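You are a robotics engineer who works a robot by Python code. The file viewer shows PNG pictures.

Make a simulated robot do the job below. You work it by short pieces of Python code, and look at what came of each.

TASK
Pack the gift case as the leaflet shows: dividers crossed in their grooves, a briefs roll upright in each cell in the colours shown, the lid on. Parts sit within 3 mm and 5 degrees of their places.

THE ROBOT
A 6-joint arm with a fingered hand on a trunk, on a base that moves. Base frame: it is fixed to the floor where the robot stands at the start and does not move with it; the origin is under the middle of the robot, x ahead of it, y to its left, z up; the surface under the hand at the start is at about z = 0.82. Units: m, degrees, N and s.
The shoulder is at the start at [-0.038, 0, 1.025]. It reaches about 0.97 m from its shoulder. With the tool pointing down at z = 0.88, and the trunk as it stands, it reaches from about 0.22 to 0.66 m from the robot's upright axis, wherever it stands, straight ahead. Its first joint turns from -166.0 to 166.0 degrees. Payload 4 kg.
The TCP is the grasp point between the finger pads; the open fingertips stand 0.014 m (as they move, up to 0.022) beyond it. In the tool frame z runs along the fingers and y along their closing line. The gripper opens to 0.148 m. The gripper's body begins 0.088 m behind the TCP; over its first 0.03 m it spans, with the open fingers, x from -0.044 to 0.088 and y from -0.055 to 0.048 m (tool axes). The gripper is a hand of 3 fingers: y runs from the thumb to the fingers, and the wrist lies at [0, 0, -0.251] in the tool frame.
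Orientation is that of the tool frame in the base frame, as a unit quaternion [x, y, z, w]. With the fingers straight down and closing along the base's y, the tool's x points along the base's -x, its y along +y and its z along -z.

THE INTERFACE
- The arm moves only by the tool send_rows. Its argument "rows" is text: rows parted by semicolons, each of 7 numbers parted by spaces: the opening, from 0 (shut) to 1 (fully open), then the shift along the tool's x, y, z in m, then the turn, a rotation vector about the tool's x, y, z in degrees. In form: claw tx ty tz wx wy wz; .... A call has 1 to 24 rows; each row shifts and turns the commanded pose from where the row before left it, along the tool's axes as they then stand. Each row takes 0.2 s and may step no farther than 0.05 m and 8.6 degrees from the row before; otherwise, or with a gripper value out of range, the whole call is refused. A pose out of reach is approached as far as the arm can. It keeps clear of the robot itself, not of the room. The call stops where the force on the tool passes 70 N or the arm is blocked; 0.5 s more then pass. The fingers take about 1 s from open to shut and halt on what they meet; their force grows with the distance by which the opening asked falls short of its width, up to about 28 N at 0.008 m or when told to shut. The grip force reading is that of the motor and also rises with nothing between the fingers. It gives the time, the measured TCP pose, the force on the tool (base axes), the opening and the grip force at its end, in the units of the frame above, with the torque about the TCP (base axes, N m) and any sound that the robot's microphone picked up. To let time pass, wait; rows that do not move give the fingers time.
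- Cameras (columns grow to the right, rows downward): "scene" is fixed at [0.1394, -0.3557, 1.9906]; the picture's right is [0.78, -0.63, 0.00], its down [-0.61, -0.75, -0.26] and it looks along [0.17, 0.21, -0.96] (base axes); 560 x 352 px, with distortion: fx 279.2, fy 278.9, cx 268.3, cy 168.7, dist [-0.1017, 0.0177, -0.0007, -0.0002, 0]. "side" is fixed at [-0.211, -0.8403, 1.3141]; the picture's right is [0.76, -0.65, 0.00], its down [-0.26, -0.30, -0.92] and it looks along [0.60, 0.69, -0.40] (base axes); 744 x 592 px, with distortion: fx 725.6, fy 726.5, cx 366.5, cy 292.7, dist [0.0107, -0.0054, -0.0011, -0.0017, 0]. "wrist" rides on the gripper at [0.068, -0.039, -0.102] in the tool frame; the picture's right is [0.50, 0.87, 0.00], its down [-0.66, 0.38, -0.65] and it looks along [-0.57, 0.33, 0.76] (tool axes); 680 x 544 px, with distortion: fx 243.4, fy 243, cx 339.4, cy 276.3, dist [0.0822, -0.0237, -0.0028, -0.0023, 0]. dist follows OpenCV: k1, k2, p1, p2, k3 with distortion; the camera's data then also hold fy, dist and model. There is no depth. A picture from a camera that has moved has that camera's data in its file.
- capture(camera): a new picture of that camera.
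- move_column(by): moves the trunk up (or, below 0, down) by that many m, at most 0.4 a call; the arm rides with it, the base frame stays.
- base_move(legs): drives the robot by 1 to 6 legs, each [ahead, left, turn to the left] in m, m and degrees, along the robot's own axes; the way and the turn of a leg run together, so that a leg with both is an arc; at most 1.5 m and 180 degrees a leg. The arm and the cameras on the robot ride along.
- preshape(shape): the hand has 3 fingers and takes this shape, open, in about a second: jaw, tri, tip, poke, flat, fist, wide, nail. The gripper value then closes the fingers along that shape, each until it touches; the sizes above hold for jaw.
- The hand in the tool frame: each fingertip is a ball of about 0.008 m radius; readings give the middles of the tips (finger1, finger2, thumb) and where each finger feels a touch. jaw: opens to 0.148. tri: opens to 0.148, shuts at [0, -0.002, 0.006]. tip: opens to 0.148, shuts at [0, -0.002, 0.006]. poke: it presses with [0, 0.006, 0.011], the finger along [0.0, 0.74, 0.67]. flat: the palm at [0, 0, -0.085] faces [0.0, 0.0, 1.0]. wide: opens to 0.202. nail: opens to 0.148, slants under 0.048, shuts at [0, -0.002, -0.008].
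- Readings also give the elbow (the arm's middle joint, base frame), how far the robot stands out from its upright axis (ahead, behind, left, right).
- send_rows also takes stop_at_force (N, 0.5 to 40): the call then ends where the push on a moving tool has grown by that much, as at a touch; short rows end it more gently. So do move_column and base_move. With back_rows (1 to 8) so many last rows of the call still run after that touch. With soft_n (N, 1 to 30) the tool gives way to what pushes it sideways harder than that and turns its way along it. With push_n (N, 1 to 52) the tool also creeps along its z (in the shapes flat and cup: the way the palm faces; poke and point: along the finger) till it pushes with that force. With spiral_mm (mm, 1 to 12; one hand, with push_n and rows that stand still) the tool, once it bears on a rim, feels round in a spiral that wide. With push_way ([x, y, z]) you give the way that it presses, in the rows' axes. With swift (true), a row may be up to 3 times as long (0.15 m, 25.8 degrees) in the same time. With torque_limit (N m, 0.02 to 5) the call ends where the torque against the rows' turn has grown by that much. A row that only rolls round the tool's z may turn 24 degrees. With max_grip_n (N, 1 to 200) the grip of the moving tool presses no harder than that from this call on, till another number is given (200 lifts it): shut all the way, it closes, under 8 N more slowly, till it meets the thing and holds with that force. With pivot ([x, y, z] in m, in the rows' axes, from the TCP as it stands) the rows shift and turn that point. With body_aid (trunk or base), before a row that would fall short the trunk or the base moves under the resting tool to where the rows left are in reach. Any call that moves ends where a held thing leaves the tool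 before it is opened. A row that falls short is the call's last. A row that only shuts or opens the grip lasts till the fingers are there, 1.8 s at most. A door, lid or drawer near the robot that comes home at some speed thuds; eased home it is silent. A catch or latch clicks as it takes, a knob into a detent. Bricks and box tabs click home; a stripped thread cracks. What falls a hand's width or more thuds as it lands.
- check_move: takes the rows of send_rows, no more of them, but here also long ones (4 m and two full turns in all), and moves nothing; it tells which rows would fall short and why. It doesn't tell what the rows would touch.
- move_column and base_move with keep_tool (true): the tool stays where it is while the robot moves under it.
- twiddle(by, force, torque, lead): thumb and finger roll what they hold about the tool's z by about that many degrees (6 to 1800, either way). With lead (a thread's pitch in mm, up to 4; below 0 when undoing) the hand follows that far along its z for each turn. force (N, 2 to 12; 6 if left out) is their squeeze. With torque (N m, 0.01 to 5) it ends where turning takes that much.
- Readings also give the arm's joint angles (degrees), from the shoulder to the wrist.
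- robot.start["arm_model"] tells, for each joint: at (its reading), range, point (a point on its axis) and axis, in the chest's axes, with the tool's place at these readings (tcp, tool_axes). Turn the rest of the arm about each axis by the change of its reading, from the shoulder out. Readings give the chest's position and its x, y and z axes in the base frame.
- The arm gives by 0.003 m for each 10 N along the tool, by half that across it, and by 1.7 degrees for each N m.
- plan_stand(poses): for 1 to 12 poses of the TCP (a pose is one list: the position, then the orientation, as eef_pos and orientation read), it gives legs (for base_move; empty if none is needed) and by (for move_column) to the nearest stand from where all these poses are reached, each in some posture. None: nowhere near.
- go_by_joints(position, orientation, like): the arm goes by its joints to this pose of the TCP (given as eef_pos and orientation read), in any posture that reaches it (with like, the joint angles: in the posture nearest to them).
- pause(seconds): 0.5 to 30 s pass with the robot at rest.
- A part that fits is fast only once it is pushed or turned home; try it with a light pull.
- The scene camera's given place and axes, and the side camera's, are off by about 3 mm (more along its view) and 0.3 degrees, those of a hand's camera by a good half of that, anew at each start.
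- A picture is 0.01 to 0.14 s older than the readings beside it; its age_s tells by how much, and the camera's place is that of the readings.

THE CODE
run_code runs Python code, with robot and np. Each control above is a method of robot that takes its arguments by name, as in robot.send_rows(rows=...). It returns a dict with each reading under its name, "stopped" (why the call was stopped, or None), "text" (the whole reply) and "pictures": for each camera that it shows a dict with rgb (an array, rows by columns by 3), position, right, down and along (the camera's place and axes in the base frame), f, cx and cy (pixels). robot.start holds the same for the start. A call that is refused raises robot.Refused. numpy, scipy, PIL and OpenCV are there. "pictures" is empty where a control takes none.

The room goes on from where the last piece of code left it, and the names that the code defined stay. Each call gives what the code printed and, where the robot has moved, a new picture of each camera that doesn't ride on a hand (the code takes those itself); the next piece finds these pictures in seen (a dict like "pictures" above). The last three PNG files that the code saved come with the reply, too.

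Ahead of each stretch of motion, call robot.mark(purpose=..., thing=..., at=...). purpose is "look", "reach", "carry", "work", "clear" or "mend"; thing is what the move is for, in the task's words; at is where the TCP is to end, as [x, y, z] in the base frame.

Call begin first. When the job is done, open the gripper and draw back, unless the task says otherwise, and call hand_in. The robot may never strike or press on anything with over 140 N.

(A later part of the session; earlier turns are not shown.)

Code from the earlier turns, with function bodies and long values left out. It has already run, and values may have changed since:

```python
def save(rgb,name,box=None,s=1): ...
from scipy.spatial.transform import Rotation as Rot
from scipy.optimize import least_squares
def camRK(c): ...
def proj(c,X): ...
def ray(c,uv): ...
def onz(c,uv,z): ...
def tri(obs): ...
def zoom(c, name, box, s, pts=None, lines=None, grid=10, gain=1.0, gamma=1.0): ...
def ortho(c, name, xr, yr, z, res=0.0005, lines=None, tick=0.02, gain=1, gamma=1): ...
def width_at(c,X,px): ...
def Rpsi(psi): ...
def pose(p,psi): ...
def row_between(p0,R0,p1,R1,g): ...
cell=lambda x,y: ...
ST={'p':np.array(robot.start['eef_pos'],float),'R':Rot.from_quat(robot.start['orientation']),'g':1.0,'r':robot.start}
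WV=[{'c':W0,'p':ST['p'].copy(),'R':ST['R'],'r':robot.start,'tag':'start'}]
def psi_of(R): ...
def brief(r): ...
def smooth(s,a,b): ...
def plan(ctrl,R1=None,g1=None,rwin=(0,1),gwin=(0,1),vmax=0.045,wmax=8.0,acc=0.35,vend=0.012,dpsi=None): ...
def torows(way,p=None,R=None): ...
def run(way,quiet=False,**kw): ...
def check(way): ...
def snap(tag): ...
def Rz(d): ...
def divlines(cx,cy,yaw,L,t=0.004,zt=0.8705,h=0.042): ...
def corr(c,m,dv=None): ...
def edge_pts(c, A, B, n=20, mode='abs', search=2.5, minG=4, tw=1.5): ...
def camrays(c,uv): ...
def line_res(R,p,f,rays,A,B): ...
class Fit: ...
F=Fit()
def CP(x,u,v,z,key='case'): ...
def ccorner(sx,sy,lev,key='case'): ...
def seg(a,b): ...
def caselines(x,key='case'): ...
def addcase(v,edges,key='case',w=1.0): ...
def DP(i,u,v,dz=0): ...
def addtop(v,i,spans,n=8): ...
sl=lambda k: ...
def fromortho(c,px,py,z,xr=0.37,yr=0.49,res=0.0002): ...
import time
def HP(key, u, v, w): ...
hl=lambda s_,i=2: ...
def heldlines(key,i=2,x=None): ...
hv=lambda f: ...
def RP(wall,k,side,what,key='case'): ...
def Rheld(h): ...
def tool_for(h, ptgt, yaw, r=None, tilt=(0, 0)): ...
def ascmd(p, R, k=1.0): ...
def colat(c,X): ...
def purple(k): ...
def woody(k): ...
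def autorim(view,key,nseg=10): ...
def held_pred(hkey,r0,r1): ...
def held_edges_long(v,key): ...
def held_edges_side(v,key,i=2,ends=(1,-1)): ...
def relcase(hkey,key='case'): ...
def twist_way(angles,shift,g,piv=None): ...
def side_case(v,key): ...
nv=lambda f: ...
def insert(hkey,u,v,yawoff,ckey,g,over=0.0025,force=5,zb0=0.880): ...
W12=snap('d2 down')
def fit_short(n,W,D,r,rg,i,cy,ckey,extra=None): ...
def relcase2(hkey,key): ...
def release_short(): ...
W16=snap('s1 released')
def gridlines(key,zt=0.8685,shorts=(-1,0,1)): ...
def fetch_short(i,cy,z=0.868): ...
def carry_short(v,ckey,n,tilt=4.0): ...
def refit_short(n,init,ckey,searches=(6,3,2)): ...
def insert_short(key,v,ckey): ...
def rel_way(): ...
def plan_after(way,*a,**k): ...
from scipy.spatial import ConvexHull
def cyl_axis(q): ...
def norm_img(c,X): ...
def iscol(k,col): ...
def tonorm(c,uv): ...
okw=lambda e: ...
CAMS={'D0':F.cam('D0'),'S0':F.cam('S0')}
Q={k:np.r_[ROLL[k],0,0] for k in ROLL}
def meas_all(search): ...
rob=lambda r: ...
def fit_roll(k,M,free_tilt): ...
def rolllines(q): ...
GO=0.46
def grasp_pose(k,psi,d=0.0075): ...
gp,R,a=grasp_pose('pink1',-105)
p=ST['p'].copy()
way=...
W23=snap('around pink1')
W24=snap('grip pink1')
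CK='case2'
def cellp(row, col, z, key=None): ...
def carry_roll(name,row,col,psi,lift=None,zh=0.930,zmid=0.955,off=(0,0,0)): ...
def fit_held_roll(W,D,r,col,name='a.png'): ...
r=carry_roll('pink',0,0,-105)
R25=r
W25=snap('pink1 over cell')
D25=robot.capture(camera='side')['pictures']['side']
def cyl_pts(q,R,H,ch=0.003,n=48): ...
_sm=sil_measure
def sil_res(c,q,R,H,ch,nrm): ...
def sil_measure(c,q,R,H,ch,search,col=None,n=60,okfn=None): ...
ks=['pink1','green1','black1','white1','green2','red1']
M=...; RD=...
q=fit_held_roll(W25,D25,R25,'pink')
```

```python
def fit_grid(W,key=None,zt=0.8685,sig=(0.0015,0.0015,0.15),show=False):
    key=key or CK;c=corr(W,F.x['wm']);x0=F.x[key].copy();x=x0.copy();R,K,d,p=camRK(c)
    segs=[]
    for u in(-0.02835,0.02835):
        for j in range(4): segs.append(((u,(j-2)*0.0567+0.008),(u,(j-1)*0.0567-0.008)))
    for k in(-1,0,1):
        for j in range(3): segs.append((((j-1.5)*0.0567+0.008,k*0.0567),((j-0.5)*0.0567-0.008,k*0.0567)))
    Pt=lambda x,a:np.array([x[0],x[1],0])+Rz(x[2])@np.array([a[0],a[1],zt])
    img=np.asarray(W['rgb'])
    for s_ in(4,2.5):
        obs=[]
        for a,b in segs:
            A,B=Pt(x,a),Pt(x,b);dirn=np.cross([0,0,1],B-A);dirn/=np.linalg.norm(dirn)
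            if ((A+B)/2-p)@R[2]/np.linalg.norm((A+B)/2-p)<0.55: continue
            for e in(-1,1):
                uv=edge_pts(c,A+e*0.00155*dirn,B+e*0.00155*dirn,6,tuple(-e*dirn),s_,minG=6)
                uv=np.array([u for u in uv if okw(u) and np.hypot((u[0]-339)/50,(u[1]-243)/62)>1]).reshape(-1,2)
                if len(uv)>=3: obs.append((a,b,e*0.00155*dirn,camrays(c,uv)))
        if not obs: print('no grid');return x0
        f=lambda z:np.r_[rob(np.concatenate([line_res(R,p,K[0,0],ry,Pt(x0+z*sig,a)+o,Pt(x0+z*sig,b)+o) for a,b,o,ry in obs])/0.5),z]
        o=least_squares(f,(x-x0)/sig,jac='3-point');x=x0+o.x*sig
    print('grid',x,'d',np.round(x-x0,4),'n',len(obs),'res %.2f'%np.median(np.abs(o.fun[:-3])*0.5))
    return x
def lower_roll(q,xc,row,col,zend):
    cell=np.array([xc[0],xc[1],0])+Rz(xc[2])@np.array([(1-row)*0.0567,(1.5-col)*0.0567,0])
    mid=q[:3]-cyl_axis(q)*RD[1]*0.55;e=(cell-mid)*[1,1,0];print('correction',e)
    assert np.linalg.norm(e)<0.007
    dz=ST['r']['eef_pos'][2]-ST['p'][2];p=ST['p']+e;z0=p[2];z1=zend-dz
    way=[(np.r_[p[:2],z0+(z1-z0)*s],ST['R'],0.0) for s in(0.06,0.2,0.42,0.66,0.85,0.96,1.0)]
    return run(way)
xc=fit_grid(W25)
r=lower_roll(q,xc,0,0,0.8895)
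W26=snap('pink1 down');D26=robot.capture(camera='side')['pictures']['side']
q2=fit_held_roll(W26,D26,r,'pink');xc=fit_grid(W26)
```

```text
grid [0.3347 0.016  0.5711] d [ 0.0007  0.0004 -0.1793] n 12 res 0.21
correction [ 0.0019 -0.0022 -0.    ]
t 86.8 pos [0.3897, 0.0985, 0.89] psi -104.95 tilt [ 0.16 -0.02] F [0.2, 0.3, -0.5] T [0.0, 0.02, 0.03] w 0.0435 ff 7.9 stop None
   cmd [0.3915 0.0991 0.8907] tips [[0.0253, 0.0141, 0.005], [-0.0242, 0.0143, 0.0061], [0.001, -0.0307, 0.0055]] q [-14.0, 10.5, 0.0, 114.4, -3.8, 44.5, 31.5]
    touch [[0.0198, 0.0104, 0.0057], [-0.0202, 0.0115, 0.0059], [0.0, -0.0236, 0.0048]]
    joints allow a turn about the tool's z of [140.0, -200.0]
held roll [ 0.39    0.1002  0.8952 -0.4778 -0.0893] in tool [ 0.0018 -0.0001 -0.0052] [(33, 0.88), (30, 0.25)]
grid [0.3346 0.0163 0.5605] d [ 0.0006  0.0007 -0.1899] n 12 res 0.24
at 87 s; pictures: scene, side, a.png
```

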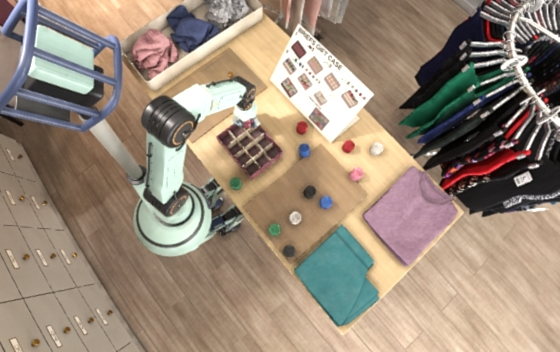

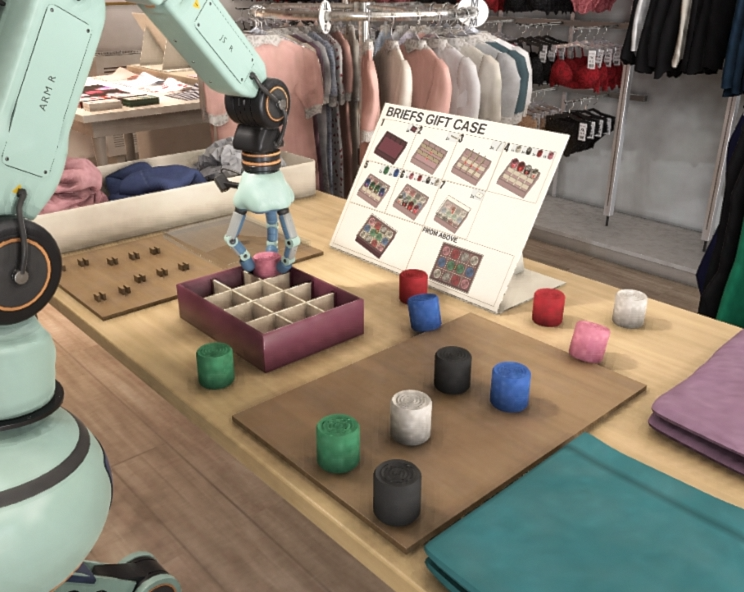

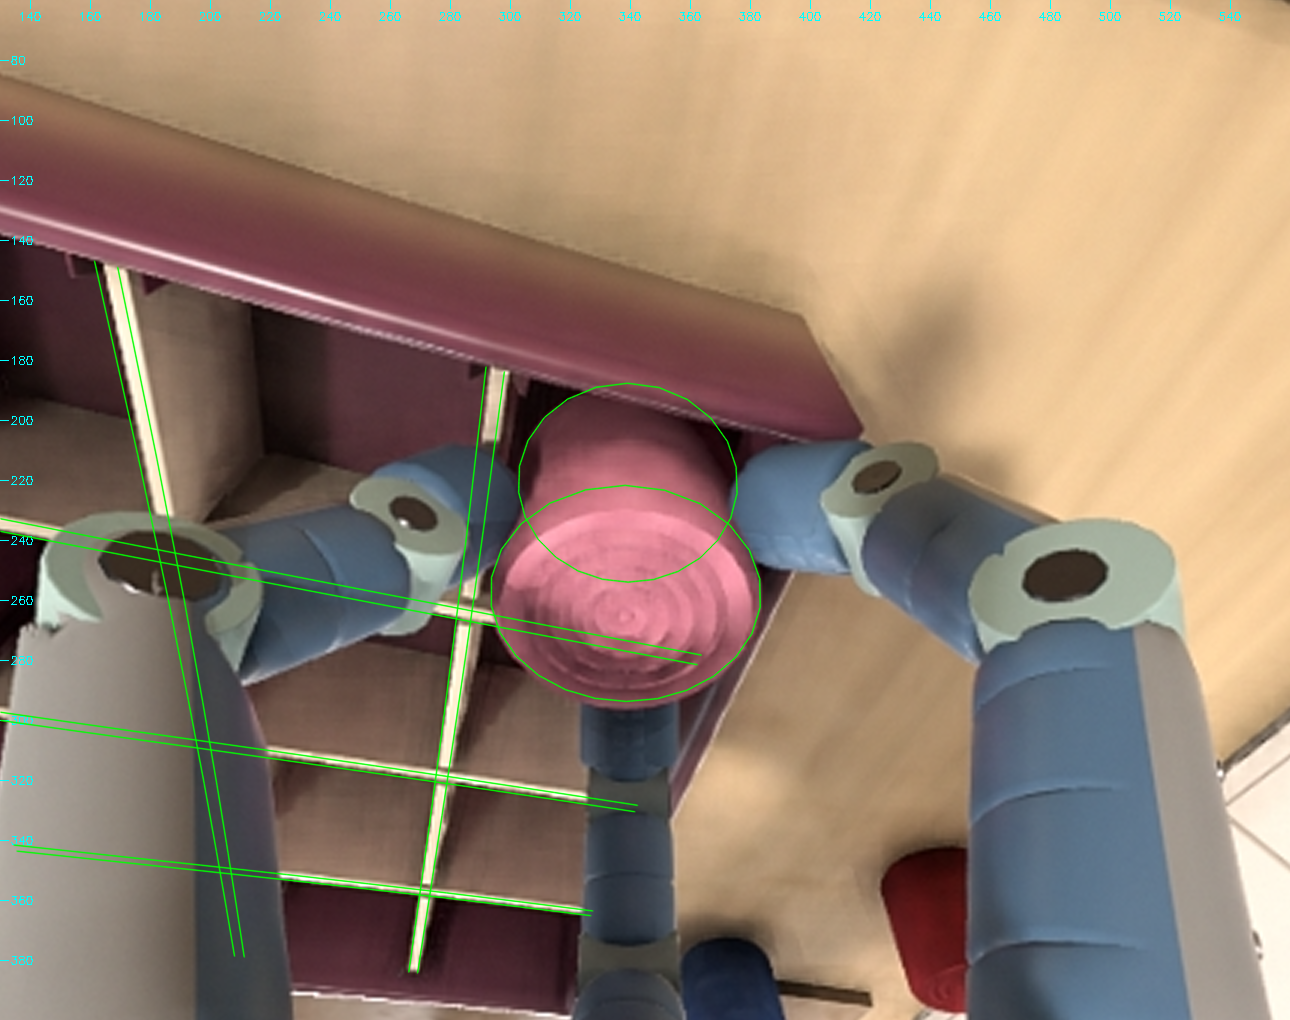

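```python
r=run([(ST['p']+[0.0005,0.0014,-0.001],ST['R'],0.0),(ST['p']+[0.0008,0.0024,-0.002],ST['R'],0.0)])
```

```text
t 87.6 pos [0.3911, 0.103, 0.8897] psi -104.95 tilt [ 0.16 -0.02] F [-1.7, -0.4, 2.1] T [0.04, -0.03, 0.01] w 0.0439 ff 7.6 stop None
   cmd [0.3923 0.1015 0.8887] tips [[0.024, 0.0129, 0.0047], [-0.0255, 0.0134, 0.0059], [0.001, -0.0307, 0.0055]] q [-14.3, 10.8, 0.0, 114.2, -3.8, 44.4, 31.8]
    touch [[0.0208, 0.0136, 0.0067], [-0.0208, 0.0102, 0.0054], [-0.0005, -0.0245, 0.0053]]
    joints allow a turn about the tool's z of [140.0, -200.0]
at 88 s; pictures: scene, side
```

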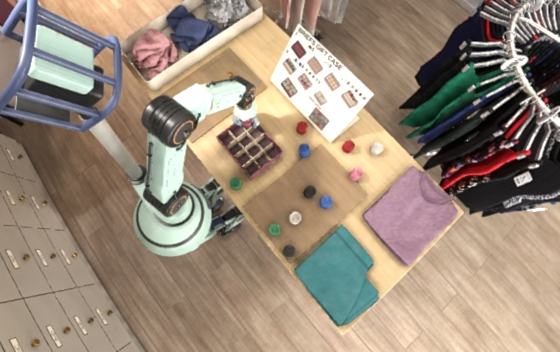

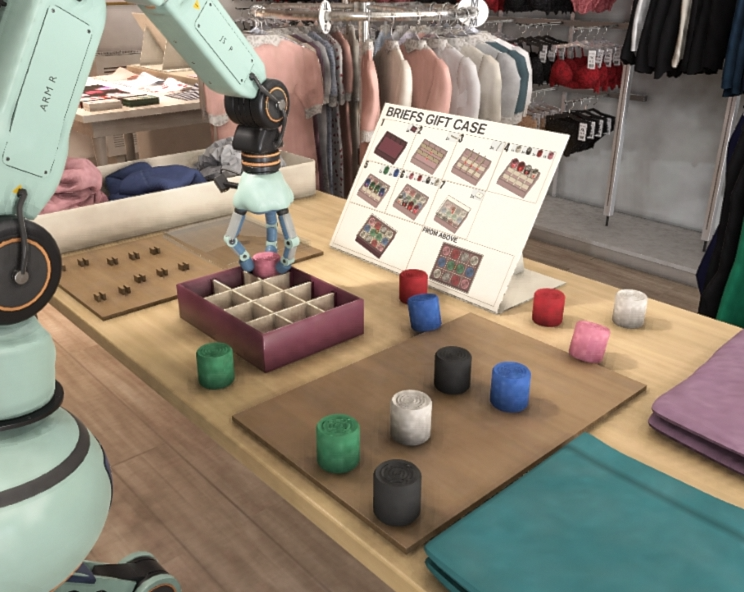

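```python
def rel_roll():
    p=ST['p'].copy();R=ST['R']
    return [(p+[0,0,0.0015],R,0.39),(p+[0,0,0.005],R,0.43),(p+[0,0,0.014],R,GO),(p+[0,0,0.03],R,GO)]
robot.mark(purpose='clear',thing='pink roll',at=list(ST['p']+[0,0,0.03]))
r=run(rel_roll())
W27=snap('pink1 released');D27=robot.capture(camera='side')['pictures']['side']
xc=fit_grid(W27)
c=corr(W27,F.x['wm']);ortho(c,'a.png',(0.30,0.44),(0.02,0.15),0.8725,res=0.00015,tick=0.01,lines=gridlines(CK)+[[cellp(0,0,0)+0.0187*np.array([np.cos(t),np.sin(t),0]) for t in np.linspace(0,6.284,40)]]);
zoom(c,'b.png',(200,100,480,340),4,grid=20);
```

```text
t 88.7 pos [0.3923, 0.1022, 0.9195] psi -104.95 tilt [ 0.16 -0.02] F [0.6, 0.3, -0.3] T [0.04, 0.02, 0.02] w 0.0681 ff 0.1 stop None
   cmd [0.3923 0.1015 0.9187] tips [[0.0357, 0.0205, 0.0058], [-0.0368, 0.0207, 0.0058], [0.0, -0.0428, 0.0051]] q [-14.5, 8.0, 0.0, 112.5, -3.6, 48.9, 31.7]
    joints allow a turn about the tool's z of [140.0, -200.0]
grid [0.3359 0.0163 0.6275] d [ 0.0019  0.0007 -0.1229] n 12 res 0.17
at 89 s; pictures: scene, side, a.png, b.png
```

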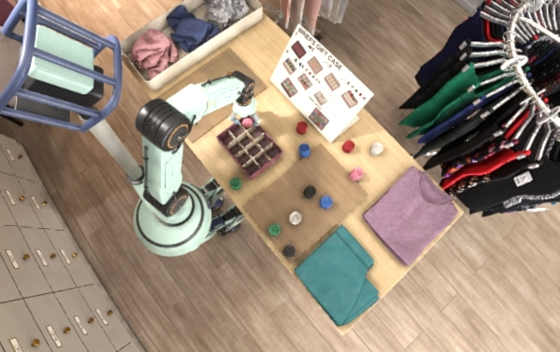

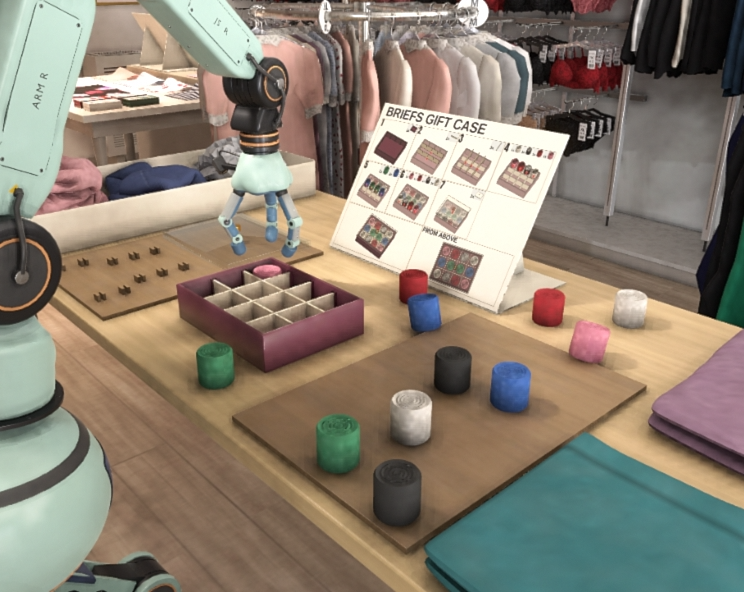

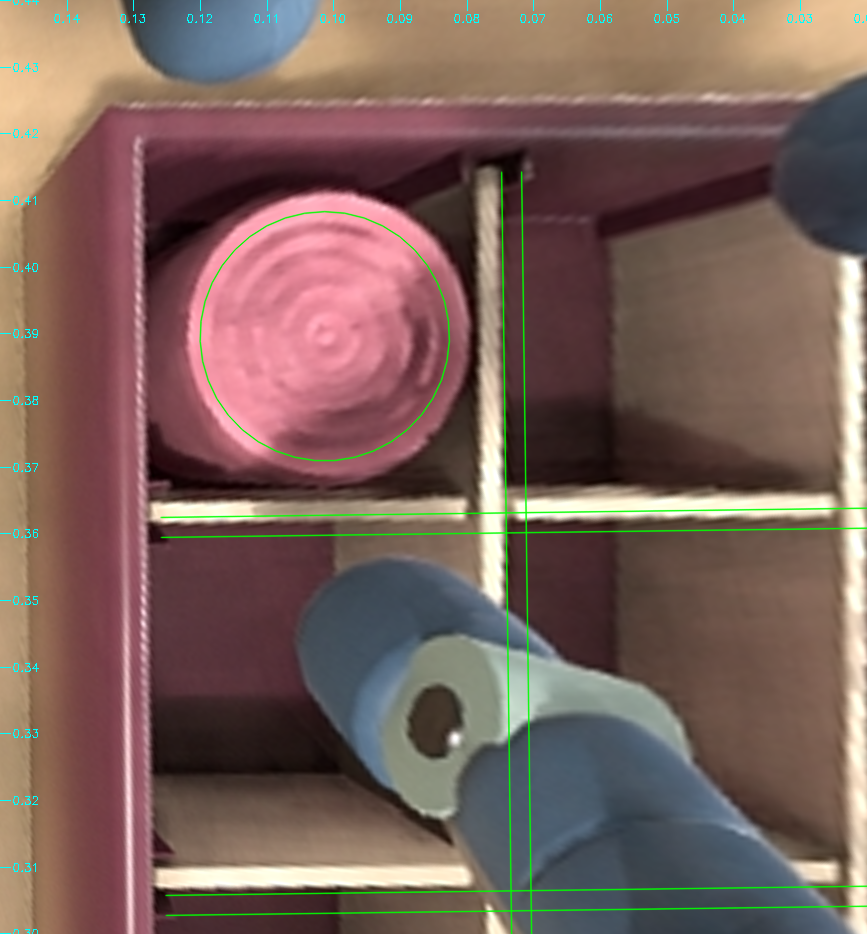

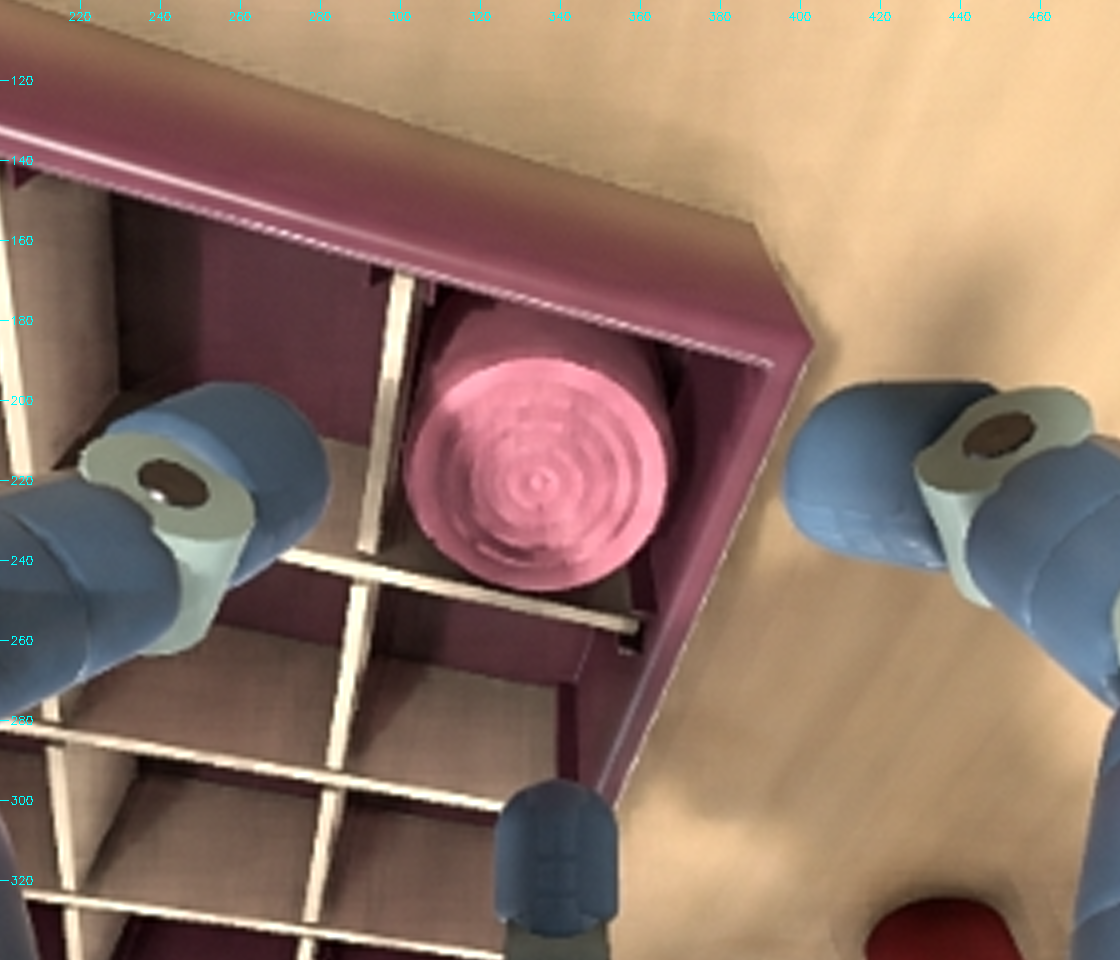

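```python
import re,ast
def true_cmd(n=8):
    tips=np.array(ST['r']['fingertips']);acc=[]
    for i in range(n):
        o=np.array([1,1,1.])*(i+0.5)/n*0.001-0.0005
        t=robot.check_move(rows=row_between(ST['p'],ST['R'],ST['p']+o,ST['R'],ST['g']))['text']
        T=np.array(ast.literal_eval(re.search(r'\(base frame\): (\[\[.*?\]\])',t).group(1)))
        acc.append(T-(ST['p']+o+ST['R'].apply(tips)))
    return np.mean(acc,0)
e=true_cmd();print(e*1000,e.mean(0)*1000,'measured - mine',(np.array(ST['r']['eef_pos'])-ST['p'])*1000)
print(robot.check_move(rows='0.46 0 0 0 0 0 0')['clock'] if 'clock' in robot.check_move(rows='0.46 0 0 0 0 0 0') else '')
```

```text
[[-1.0126  1.049   0.35  ]
 [-0.1914  0.3804  0.475 ]
 [ 0.2454  0.3993 -0.475 ]] [-0.3195  0.6096  0.1167] measured - mine [-0.0463  0.6767  0.8   ]
at 89 s; pictures: scene, side
```

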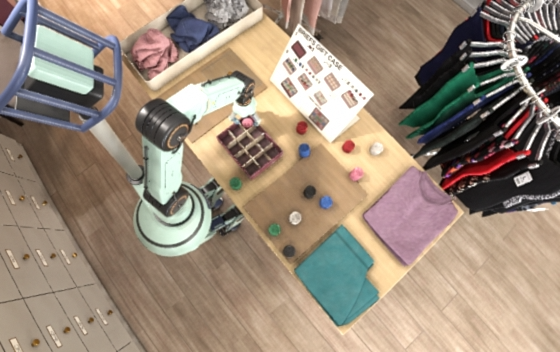

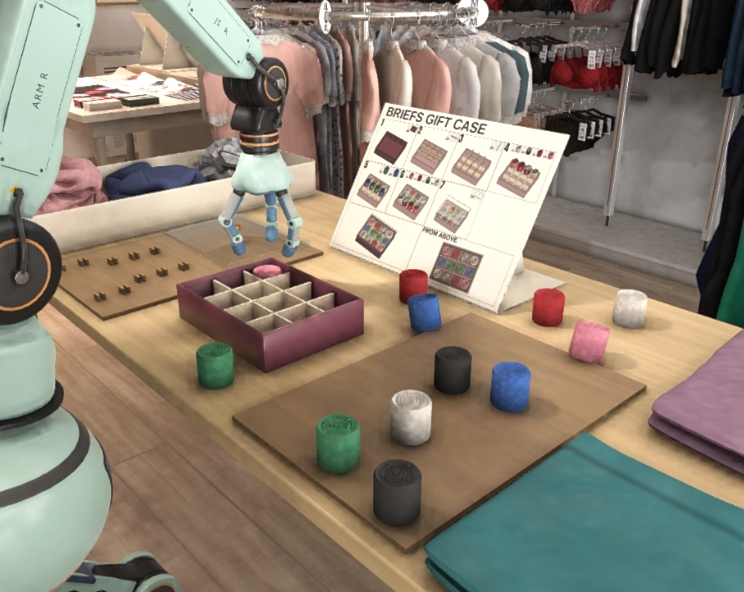

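```python
def tips_at(t,w):
    s='%.4f %.5f %.5f %.5f %.3f %.3f %.3f'%(ST['g'],*t,*w)
    return np.array(ast.literal_eval(re.search(r'\(base frame\): (\[\[.*?\]\])',robot.check_move(rows=s)['text']).group(1)))
def sync(rot=True):
    rs=np.random.RandomState(0)
    if rot:
        A=[];B=[];T0=tips_at([0,0,0],[0,0,0])
        for t in([1.5,0,0],[0,1.5,0],[0,0,-1.5]): A.append(t);B.append((tips_at(t,[0,0,0])-T0).mean(0))
        R=Rot.align_vectors(B,A)[0];print('rot off',(R*ST['R'].inv()).as_rotvec(degrees=True));ST['R']=R
    acc=[]
    for w in([0,0,0],[180,0,0],[0,180,0],[0,0,180]):
        t=rs.uniform(-5e-4,5e-4,3);acc.append(tips_at(t,w).mean(0)-ST['R'].apply(t))
    p=np.mean(acc,0);print('pos off',(p-ST['p'])*1000);ST['p']=p
t0=time.time();sync();print(time.time()-t0)
```

```text
rot off [-0.0339 -0.0999  0.0559]
pos off [-0.5397  0.5505  0.4849]
5.213360548019409
at 89 s; pictures: scene, side
```

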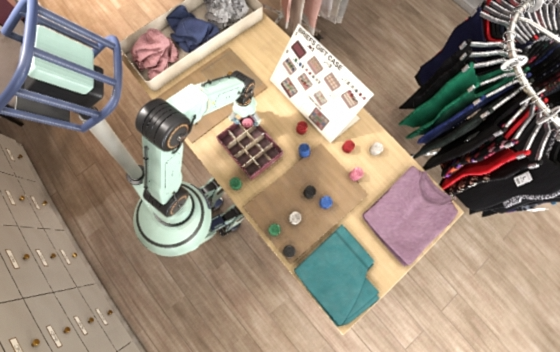

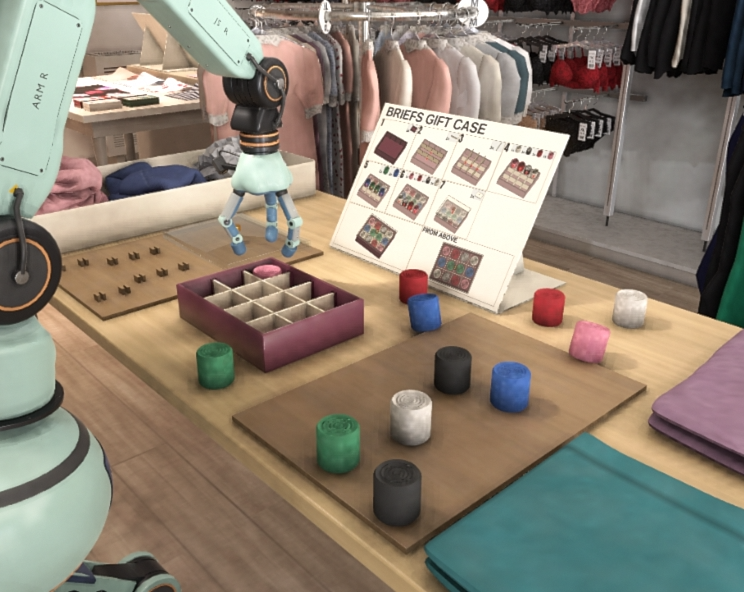

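```python
F.x['case3']=np.array([0.3359,0.0163,0.63]);F.x0['case3']=F.x['case3'].copy();F.sig['case3']=np.array([0.003,0.003,1.]);CK='case3'
def reach_roll(k,psi,pre=None,d=0.009,zmid=0.94,via=None):
    gp,R,a=grasp_pose(k,psi,d);p=(pre[-1][0] if pre else ST['p']).copy()
    u=(gp-p)*[1,1,0];u/=np.linalg.norm(u)
    top=gp+a*((zmid+0.005-gp[2])/a[2])
    args=([[p[0]+0.02*u[0],p[1]+0.02*u[1],max(zmid,p[2]+0.01)]]+(via or [])+[top,gp+a*0.04,gp],R,GO);kw=dict(rwin=(0.02,0.8),gwin=(0.05,0.6),vmax=0.045,acc=0.3)
    way=plan_after(pre,*args,**kw) if pre else plan(*args,**kw)
    assert check(way)
    robot.mark(purpose='reach',thing=k[:-1]+' roll',at=list(gp))
    r=run(way)
    assert not r['stopped'] and np.linalg.norm(r['contact_force'])<3 and np.linalg.norm(np.array(r['eef_pos'])-gp)<0.004
    return r
def grip_roll(k):
    r=run([(ST['p'],ST['R'],0.0)],max_grip_n=8)
    assert 0.038<r['width']<0.049 and r['finger_force']>4
    W=snap('grip '+k);D=robot.capture(camera='side')['pictures']['side']
    q=fit_held_roll(W,D,r,k[:-1],name='g.png')
    R=Rot.from_quat(r['orientation']);p=np.array(r['eef_pos'])
    mid=R.inv().apply(q[:3]-cyl_axis(q)*RD[1]*0.5-p);ax=R.inv().apply(cyl_axis(q))
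    print('mid in tool',mid,'lean in tool',np.degrees(ax[:2]));return mid,ax
def tips_centre(r):
    T=np.array(r['fingertips'])[:,:2];A=2*(T[1:]-T[0]);b=(T[1:]**2).sum(1)-(T[0]**2).sum();return np.linalg.solve(A,b)
def place_roll(k,row,col,psi,mid,zend,zmid=0.955):
    R=Rpsi(psi+F.x[CK][2]);o=R.apply([mid[0],mid[1],0]);tg=cellp(row,col,0.934)-o;p=ST['p'].copy();a=-ST['R'].apply([0,0,1])
    robot.mark(purpose='carry',thing=k[:-1]+' roll',at=[tg[0],tg[1],zend])
    way=plan([p+a*0.03,[p[0]+a[0]*0.04,p[1]+a[1]*0.04,zmid],[tg[0],tg[1],zmid+0.008],tg],R,0.0,rwin=(0.1,0.85),vmax=0.045,acc=0.3,vend=0.03)
    way+=[(np.r_[tg[:2],0.934+(zend-0.934)*s],R,0.0) for s in(0.2,0.45,0.7,0.88,1.0)]
    assert check(way)
    r=run(way);return r,check_roll(k,row,col,mid)
def check_roll(k,row,col,mid):
    r=ST['r'];W=snap('down '+k);xc=fit_grid(W)
    cell=np.array([xc[0],xc[1],0])+Rz(xc[2])@np.array([(1-row)*0.0567,(1.5-col)*0.0567,0])
    m=np.array(r['eef_pos'])+Rot.from_quat(r['orientation']).apply(mid);e=(m-cell)[:2]
    print('roll - cell (mm)',e*1000,'tips centre',tips_centre(r)*1000)
    zoom(corr(W,F.x['wm']),'a.png',(130,60,560,400),2.6,lines=gridlines(CK),grid=20);return e
reach_roll('red1',-90)
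mid,ax=grip_roll('red1');print(tips_centre(ST['r']))
```

```text
11 rows: every row is in reach
t 91.3 pos [0.5683, -0.0616, 0.8632] psi -90.16 tilt [-0.24 -0.08] F [-0.4, 0.4, 0.6] T [-0.02, 0.01, -0.01] w 0.0681 ff 0.1 stop None
   cmd [ 0.5685 -0.0602  0.8623] tips [[0.0359, 0.021, 0.0062], [-0.0368, 0.0207, 0.0058], [0.0, -0.0428, 0.0051]] q [6.0, 35.0, 0.0, 75.2, 1.1, 59.2, -6.3]
    joints allow a turn about the tool's z of [180.0, -160.0]
t 93.0 pos [0.5681, -0.0619, 0.8635] psi -90.16 tilt [-0.08 -0.08] F [-1.0, 0.2, 0.6] T [0.0, 0.02, -0.03] w 0.0434 ff 8.0 stop None
   cmd [ 0.5685 -0.0602  0.8623] tips [[0.0257, 0.0152, 0.0055], [-0.024, 0.0141, 0.005], [0.0001, -0.0291, 0.0062]] q [6.0, 35.0, 0.0, 75.2, 1.1, 59.2, -6.3]
    mean force [-0.02, 0.12, 0.22]
    touch [[0.0216, 0.012, 0.0064], [-0.0193, 0.0111, 0.0046], [0.0006, -0.0228, 0.0058]]
    joints allow a turn about the tool's z of [180.0, -160.0]
held roll [ 0.5692 -0.0594  0.8657 -0.5653  1.0428] in tool [ 0.0025  0.0011 -0.0022] [(63, 0.36), (32, 0.26)]
mid in tool [0.0021 0.0013 0.0223] lean in tool [ 0.96  -0.649]
[ 0.0012 -0.0002]
at 93 s; pictures: scene, side, g.png
```

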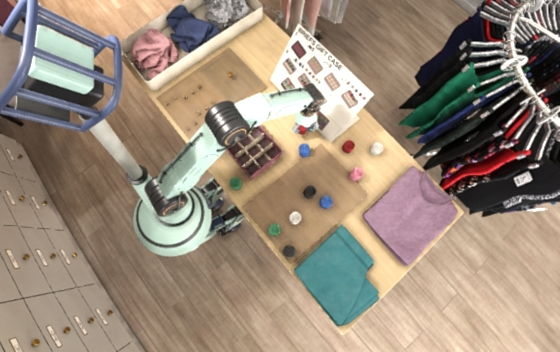

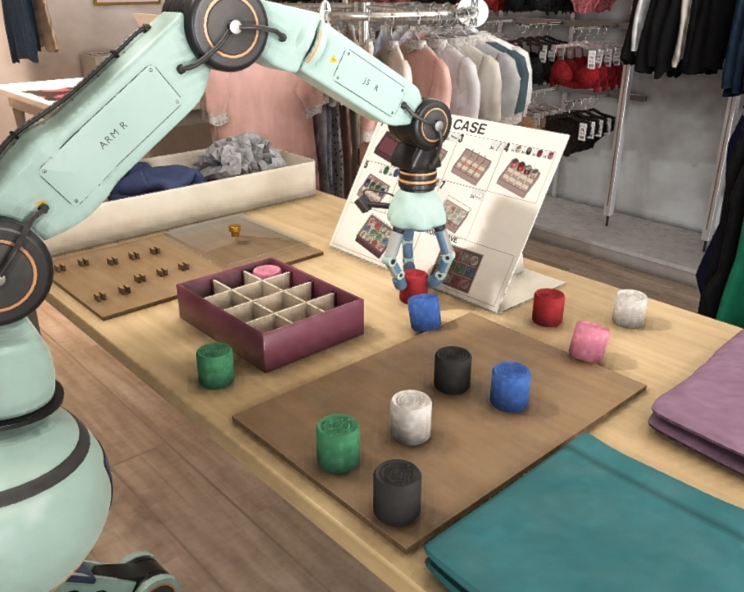

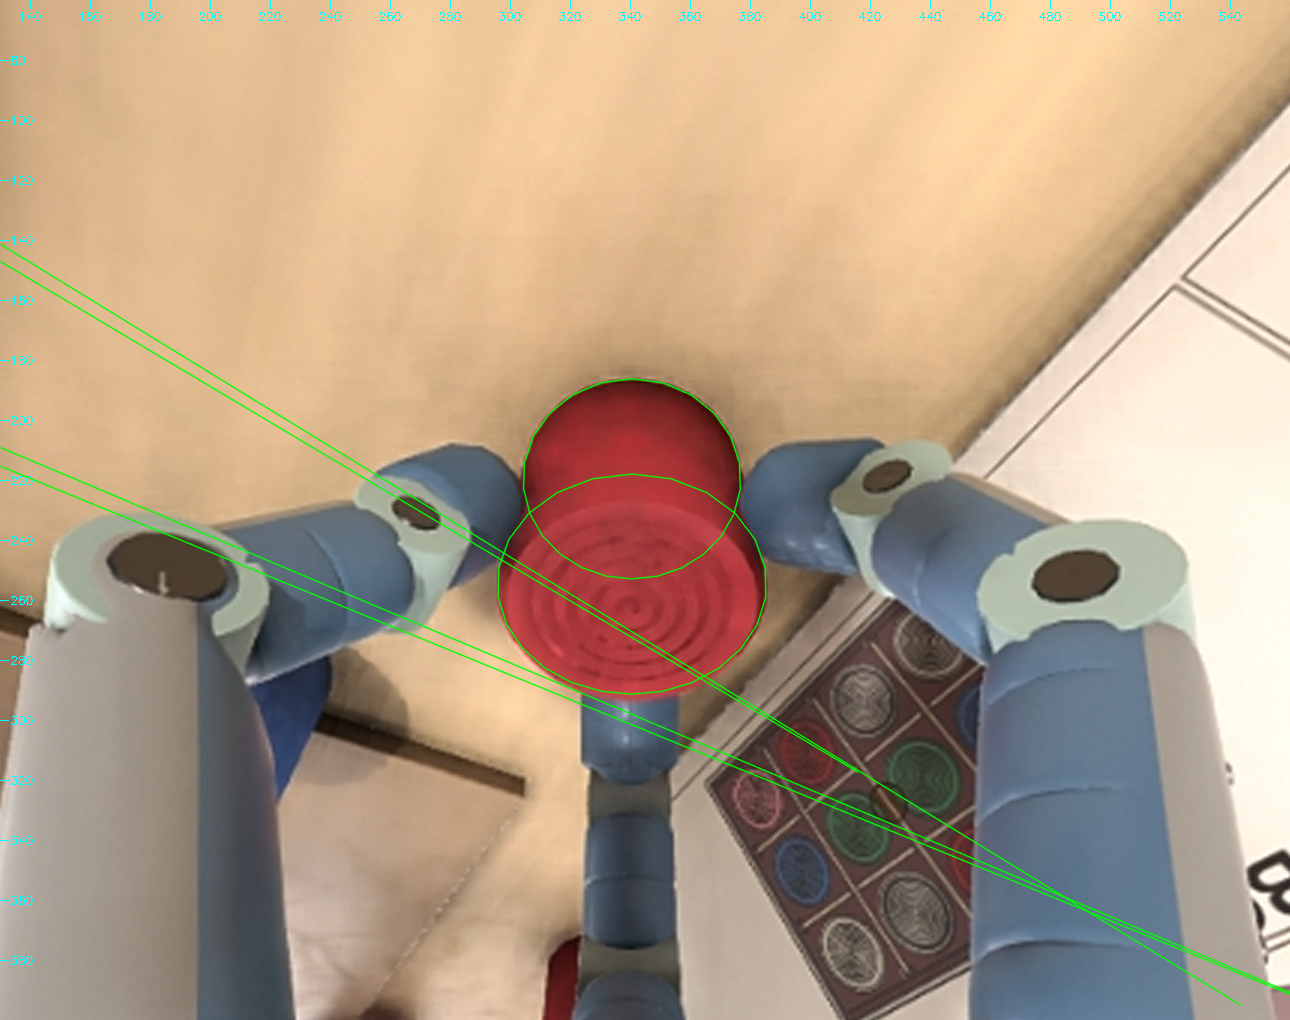

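```python
def gridlines(key,zt=0.8685,shorts=(-1,0,1)):
    o=[]
    for u in(-0.02835,0.02835):
        for e in(-0.0015,0.0015): o.append([CP(F.x,u+e,-0.11,zt,key),CP(F.x,u+e,0.11,zt,key)])
    for k in shorts:
        for e in(-0.0015,0.0015): o.append([CP(F.x,-0.081,k*0.0567+e,zt,key),CP(F.x,0.081,k*0.0567+e,zt,key)])
    return o
def refit_mid(W,r,col,mid,ax):
    # sideways shift of the held roll in the hand, its lean and depth as measured at the grip
    c=corr(W,F.x['wm']);p=np.array(r['eef_pos']);R=Rot.from_quat(r['orientation']);a=R.apply(ax);m=np.array(mid,float)
    mk=lambda m:np.r_[p+R.apply(m)+a*RD[1]/2,np.degrees(np.arctan(a[:2]/a[2]))]
    for s_ in(4,2.5):
        uv=sil_measure(c,mk(m),*RD,s_,col,n=80);uv=uv[uv[:,1]>245]
        if len(uv)<8: return m
        nm=tonorm(c,uv);m0=np.array(mid,float)
        m=m0+np.r_[least_squares(lambda z:np.r_[rob(sil_res(c,mk(m0+np.r_[z*1e-3,0]),*RD,nm)/0.6),z/2],(m-m0)[:2]*1e3,jac='3-point').x*1e-3,0]
    return m
def check_roll(k,row,col,mid):
    r=ST['r'];W=snap('down '+k);xc=fit_grid(W)
    g=[w for w in WV if w['tag']=='grip '+k][-1]
    sh=refit_mid(W,r,k[:-1],mid,AX[k])-refit_mid(g['c'],g['r'],k[:-1],mid,AX[k])
    cell=np.array([xc[0],xc[1],0])+Rz(xc[2])@np.array([(1-row)*0.0567,(1.5-col)*0.0567,0])
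    m=np.array(r['eef_pos'])+Rot.from_quat(r['orientation']).apply(mid+sh);e=(m-cell)[:2]
    print('roll - cell (mm)',e*1000,'shift in hand',sh*1000,'tips centre',tips_centre(r)*1000)
    zoom(corr(W,F.x['wm']),'a.png',(130,60,560,400),2.6,lines=gridlines(CK),grid=20);return e
AX={'red1':ax};MID={'red1':mid}
r,e=place_roll('red1',0,1,-90,mid*[0.85,0.7,1],0.8895)
```

```text
15 rows: every row is in reach
t 96.5 pos [0.3904, 0.0436, 0.8903] psi -89.60 tilt [-0.08 -0.08] F [-1.2, -0.5, -0.3] T [-0.01, -0.01, 0.02] w 0.0432 ff 7.8 stop None
   cmd [0.3914 0.0435 0.8895] tips [[0.0257, 0.0152, 0.0055], [-0.024, 0.0141, 0.005], [0.0001, -0.0291, 0.0062]] q [-6.2, 9.4, 0.0, 116.0, -1.9, 44.0, 7.1]
    touch [[0.021, 0.0125, 0.0065], [-0.0185, 0.0114, 0.0049], [0.0012, -0.023, 0.0056]]
    joints allow a turn about the tool's z of [160.0, -180.0]
grid [0.3347 0.0163 0.8919] d [-0.0012  0.      0.2619] n 15 res 0.35
roll - cell (mm) [-0.299  -0.8209] shift in hand [-0.6036 -0.6461  0.    ] tips centre [ 1.1781 -0.1762]
at 97 s; pictures: scene, side, a.png
```

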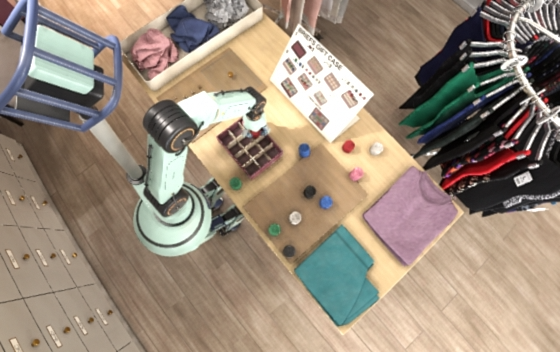

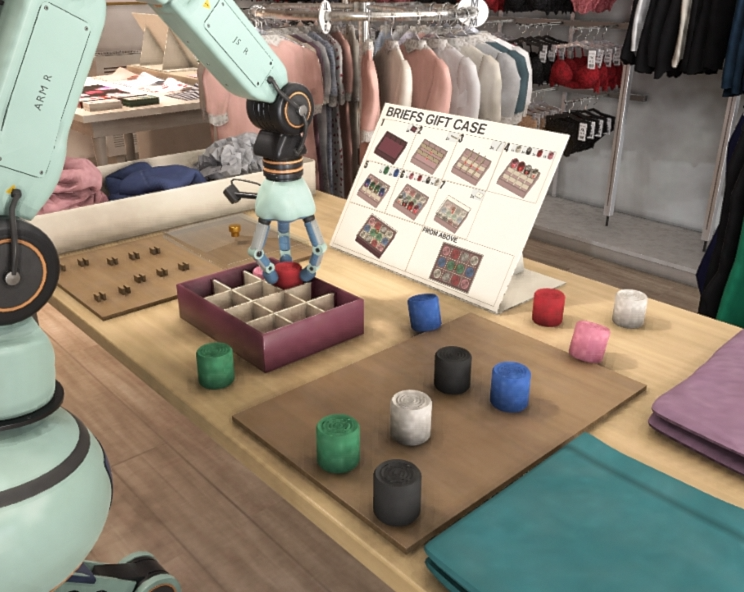

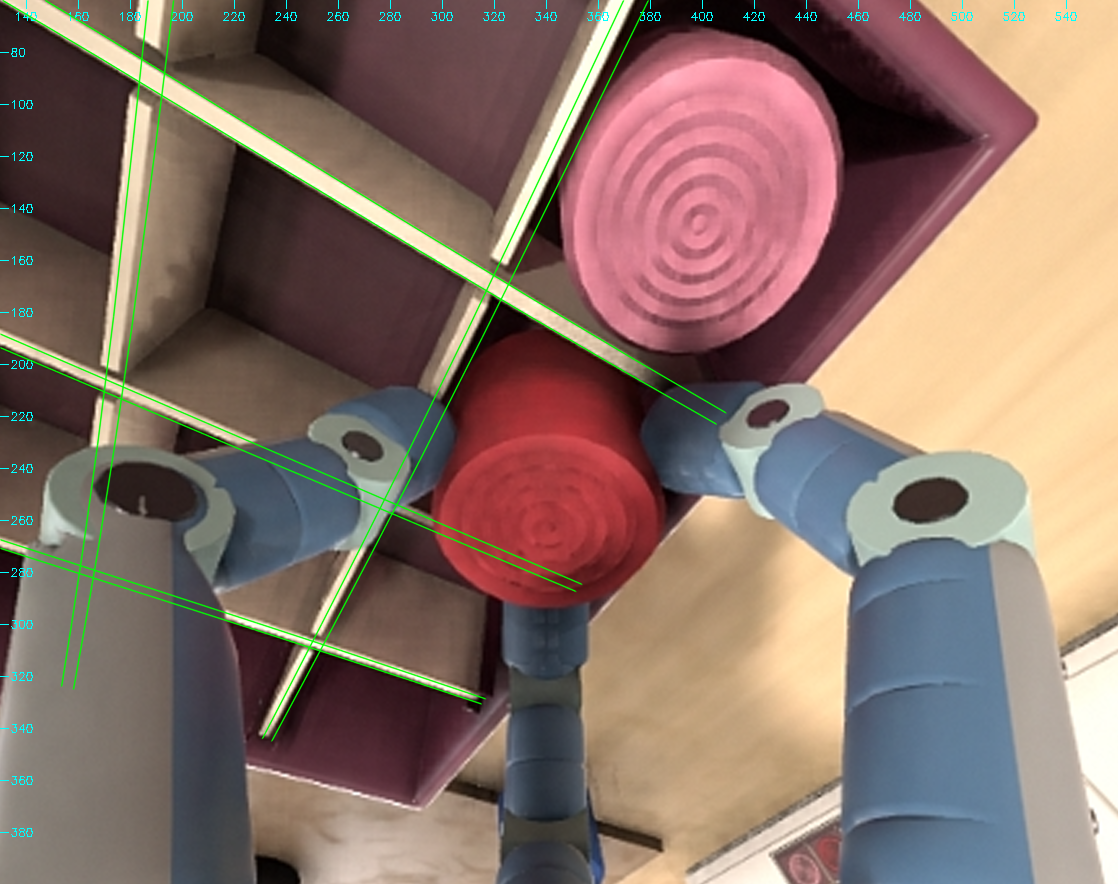

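```python
def relray(W,xc,uv):
    p,v=ray(corr(W,F.x['wm']),uv);Qm=Rz(-xc[2]);return Qm@(p-[xc[0],xc[1],0]),Qm@v[0]
def trirays(rs):
    A=np.zeros((3,3));b=np.zeros(3)
    for p,v in rs: M_=np.eye(3)-np.outer(v,v);A+=M_;b+=M_@p
    return np.linalg.solve(A,b)
Wd=WV[-1]['c'];F.x['case3']=np.array([0.335,0.0162,0.72])
rs=[relray(W27,fit_grid(W27),(334.2,220.3)),relray(Wd,fit_grid(Wd),(399.5,145.7))];print('pink in case frame',trirays(rs))
def do_roll(k,row,col,psi,zend,pre=True,gpsi=None,**kw):
    reach_roll(k,psi if gpsi is None else gpsi,pre=rel_roll() if pre else None,**kw)
    MID[k],AX[k]=grip_roll(k);print('tips centre',tips_centre(ST['r'])*1000)
    assert np.hypot(*MID[k][:2])<0.005 and np.hypot(*AX[k][:2])<0.06
    return place_roll(k,row,col,psi,MID[k]*[0.7,0.7,1],zend)
r,e=do_roll('black1',0,2,-90,0.8885)
```

```text
grid [0.3359 0.0163 0.6238] d [ 0.0009  0.0001 -0.0962] n 12 res 0.17
grid [0.3347 0.0164 0.9205] d [-0.0003  0.0002  0.2005] n 15 res 0.36
pink in case frame [0.0549 0.083  0.8699]
17 rows: every row is in reach
t 100.4 pos [0.4013, -0.2994, 0.871] psi -90.00 tilt [-0.08  0.08] F [0.0, -0.6, 0.7] T [0.05, 0.0, 0.01] w 0.0679 ff 0.1 stop None
   cmd [ 0.4026 -0.3003  0.871 ] tips [[0.0358, 0.0205, 0.0052], [-0.0359, 0.0199, 0.0065], [0.0003, -0.0421, 0.0066]] q [36.0, 25.4, 0.0, 95.4, 8.3, 50.9, -40.6]
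    joints allow a turn about the tool's z of [210.0, -130.0]
t 102.3 pos [0.4013, -0.2998, 0.871] psi -90.16 tilt [-0.08  0.08] F [-0.2, -0.5, -0.3] T [0.01, 0.02, -0.03] w 0.043 ff 8.3 stop None
   cmd [ 0.4026 -0.3003  0.871 ] tips [[0.0252, 0.0136, 0.0065], [-0.0258, 0.0136, 0.0054], [-0.0003, -0.0277, 0.0052]] q [36.0, 25.4, 0.0, 95.4, 8.3, 50.9, -40.6]
    mean force [0.0, -0.02, 0.15]
    touch [[0.0197, 0.0122, 0.0059], [-0.0207, 0.0119, 0.0062], [0.0, -0.0222, 0.0047]]
    joints allow a turn about the tool's z of [210.0, -130.0]
held roll [ 0.4017 -0.2999  0.8745 -1.008   0.5254] in tool [-0.0001  0.0004 -0.0035] [(47, 0.36), (44, 0.37)]
mid in tool [-0.0004  0.0008  0.021 ] lean in tool [ 0.6034 -1.0905]
tips centre [-0.3     0.8223]
16 rows: every row is in reach
t 106.0 pos [0.3919, -0.0104, 0.8889] psi -89.35 tilt [ 0.   -0.16] F [-0.2, 0.5, -0.7] T [0.02, 0.04, -0.01] w 0.043 ff 8.0 stop None
   cmd [ 0.3915 -0.0112  0.8885] tips [[0.0252, 0.0136, 0.0065], [-0.0244, 0.0146, 0.0046], [-0.0003, -0.0277, 0.0052]] q [1.4, 9.3, 0.0, 116.3, 0.2, 43.7, -2.2]
    touch [[0.0198, 0.012, 0.0051], [-0.0206, 0.0119, 0.0063], [-0.0002, -0.0218, 0.0045]]
    joints allow a turn about the tool's z of [170.0, -170.0]
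grid [0.3353 0.0173 0.8475] d [0.0003 0.0011 0.1275] n 12 res 0.12
roll - cell (mm) [0.925  1.6854] shift in hand [2.1675 0.9124 0.    ] tips centre [0.127  0.5586]
at 106 s; pictures: scene, side, g.png, a.png
```

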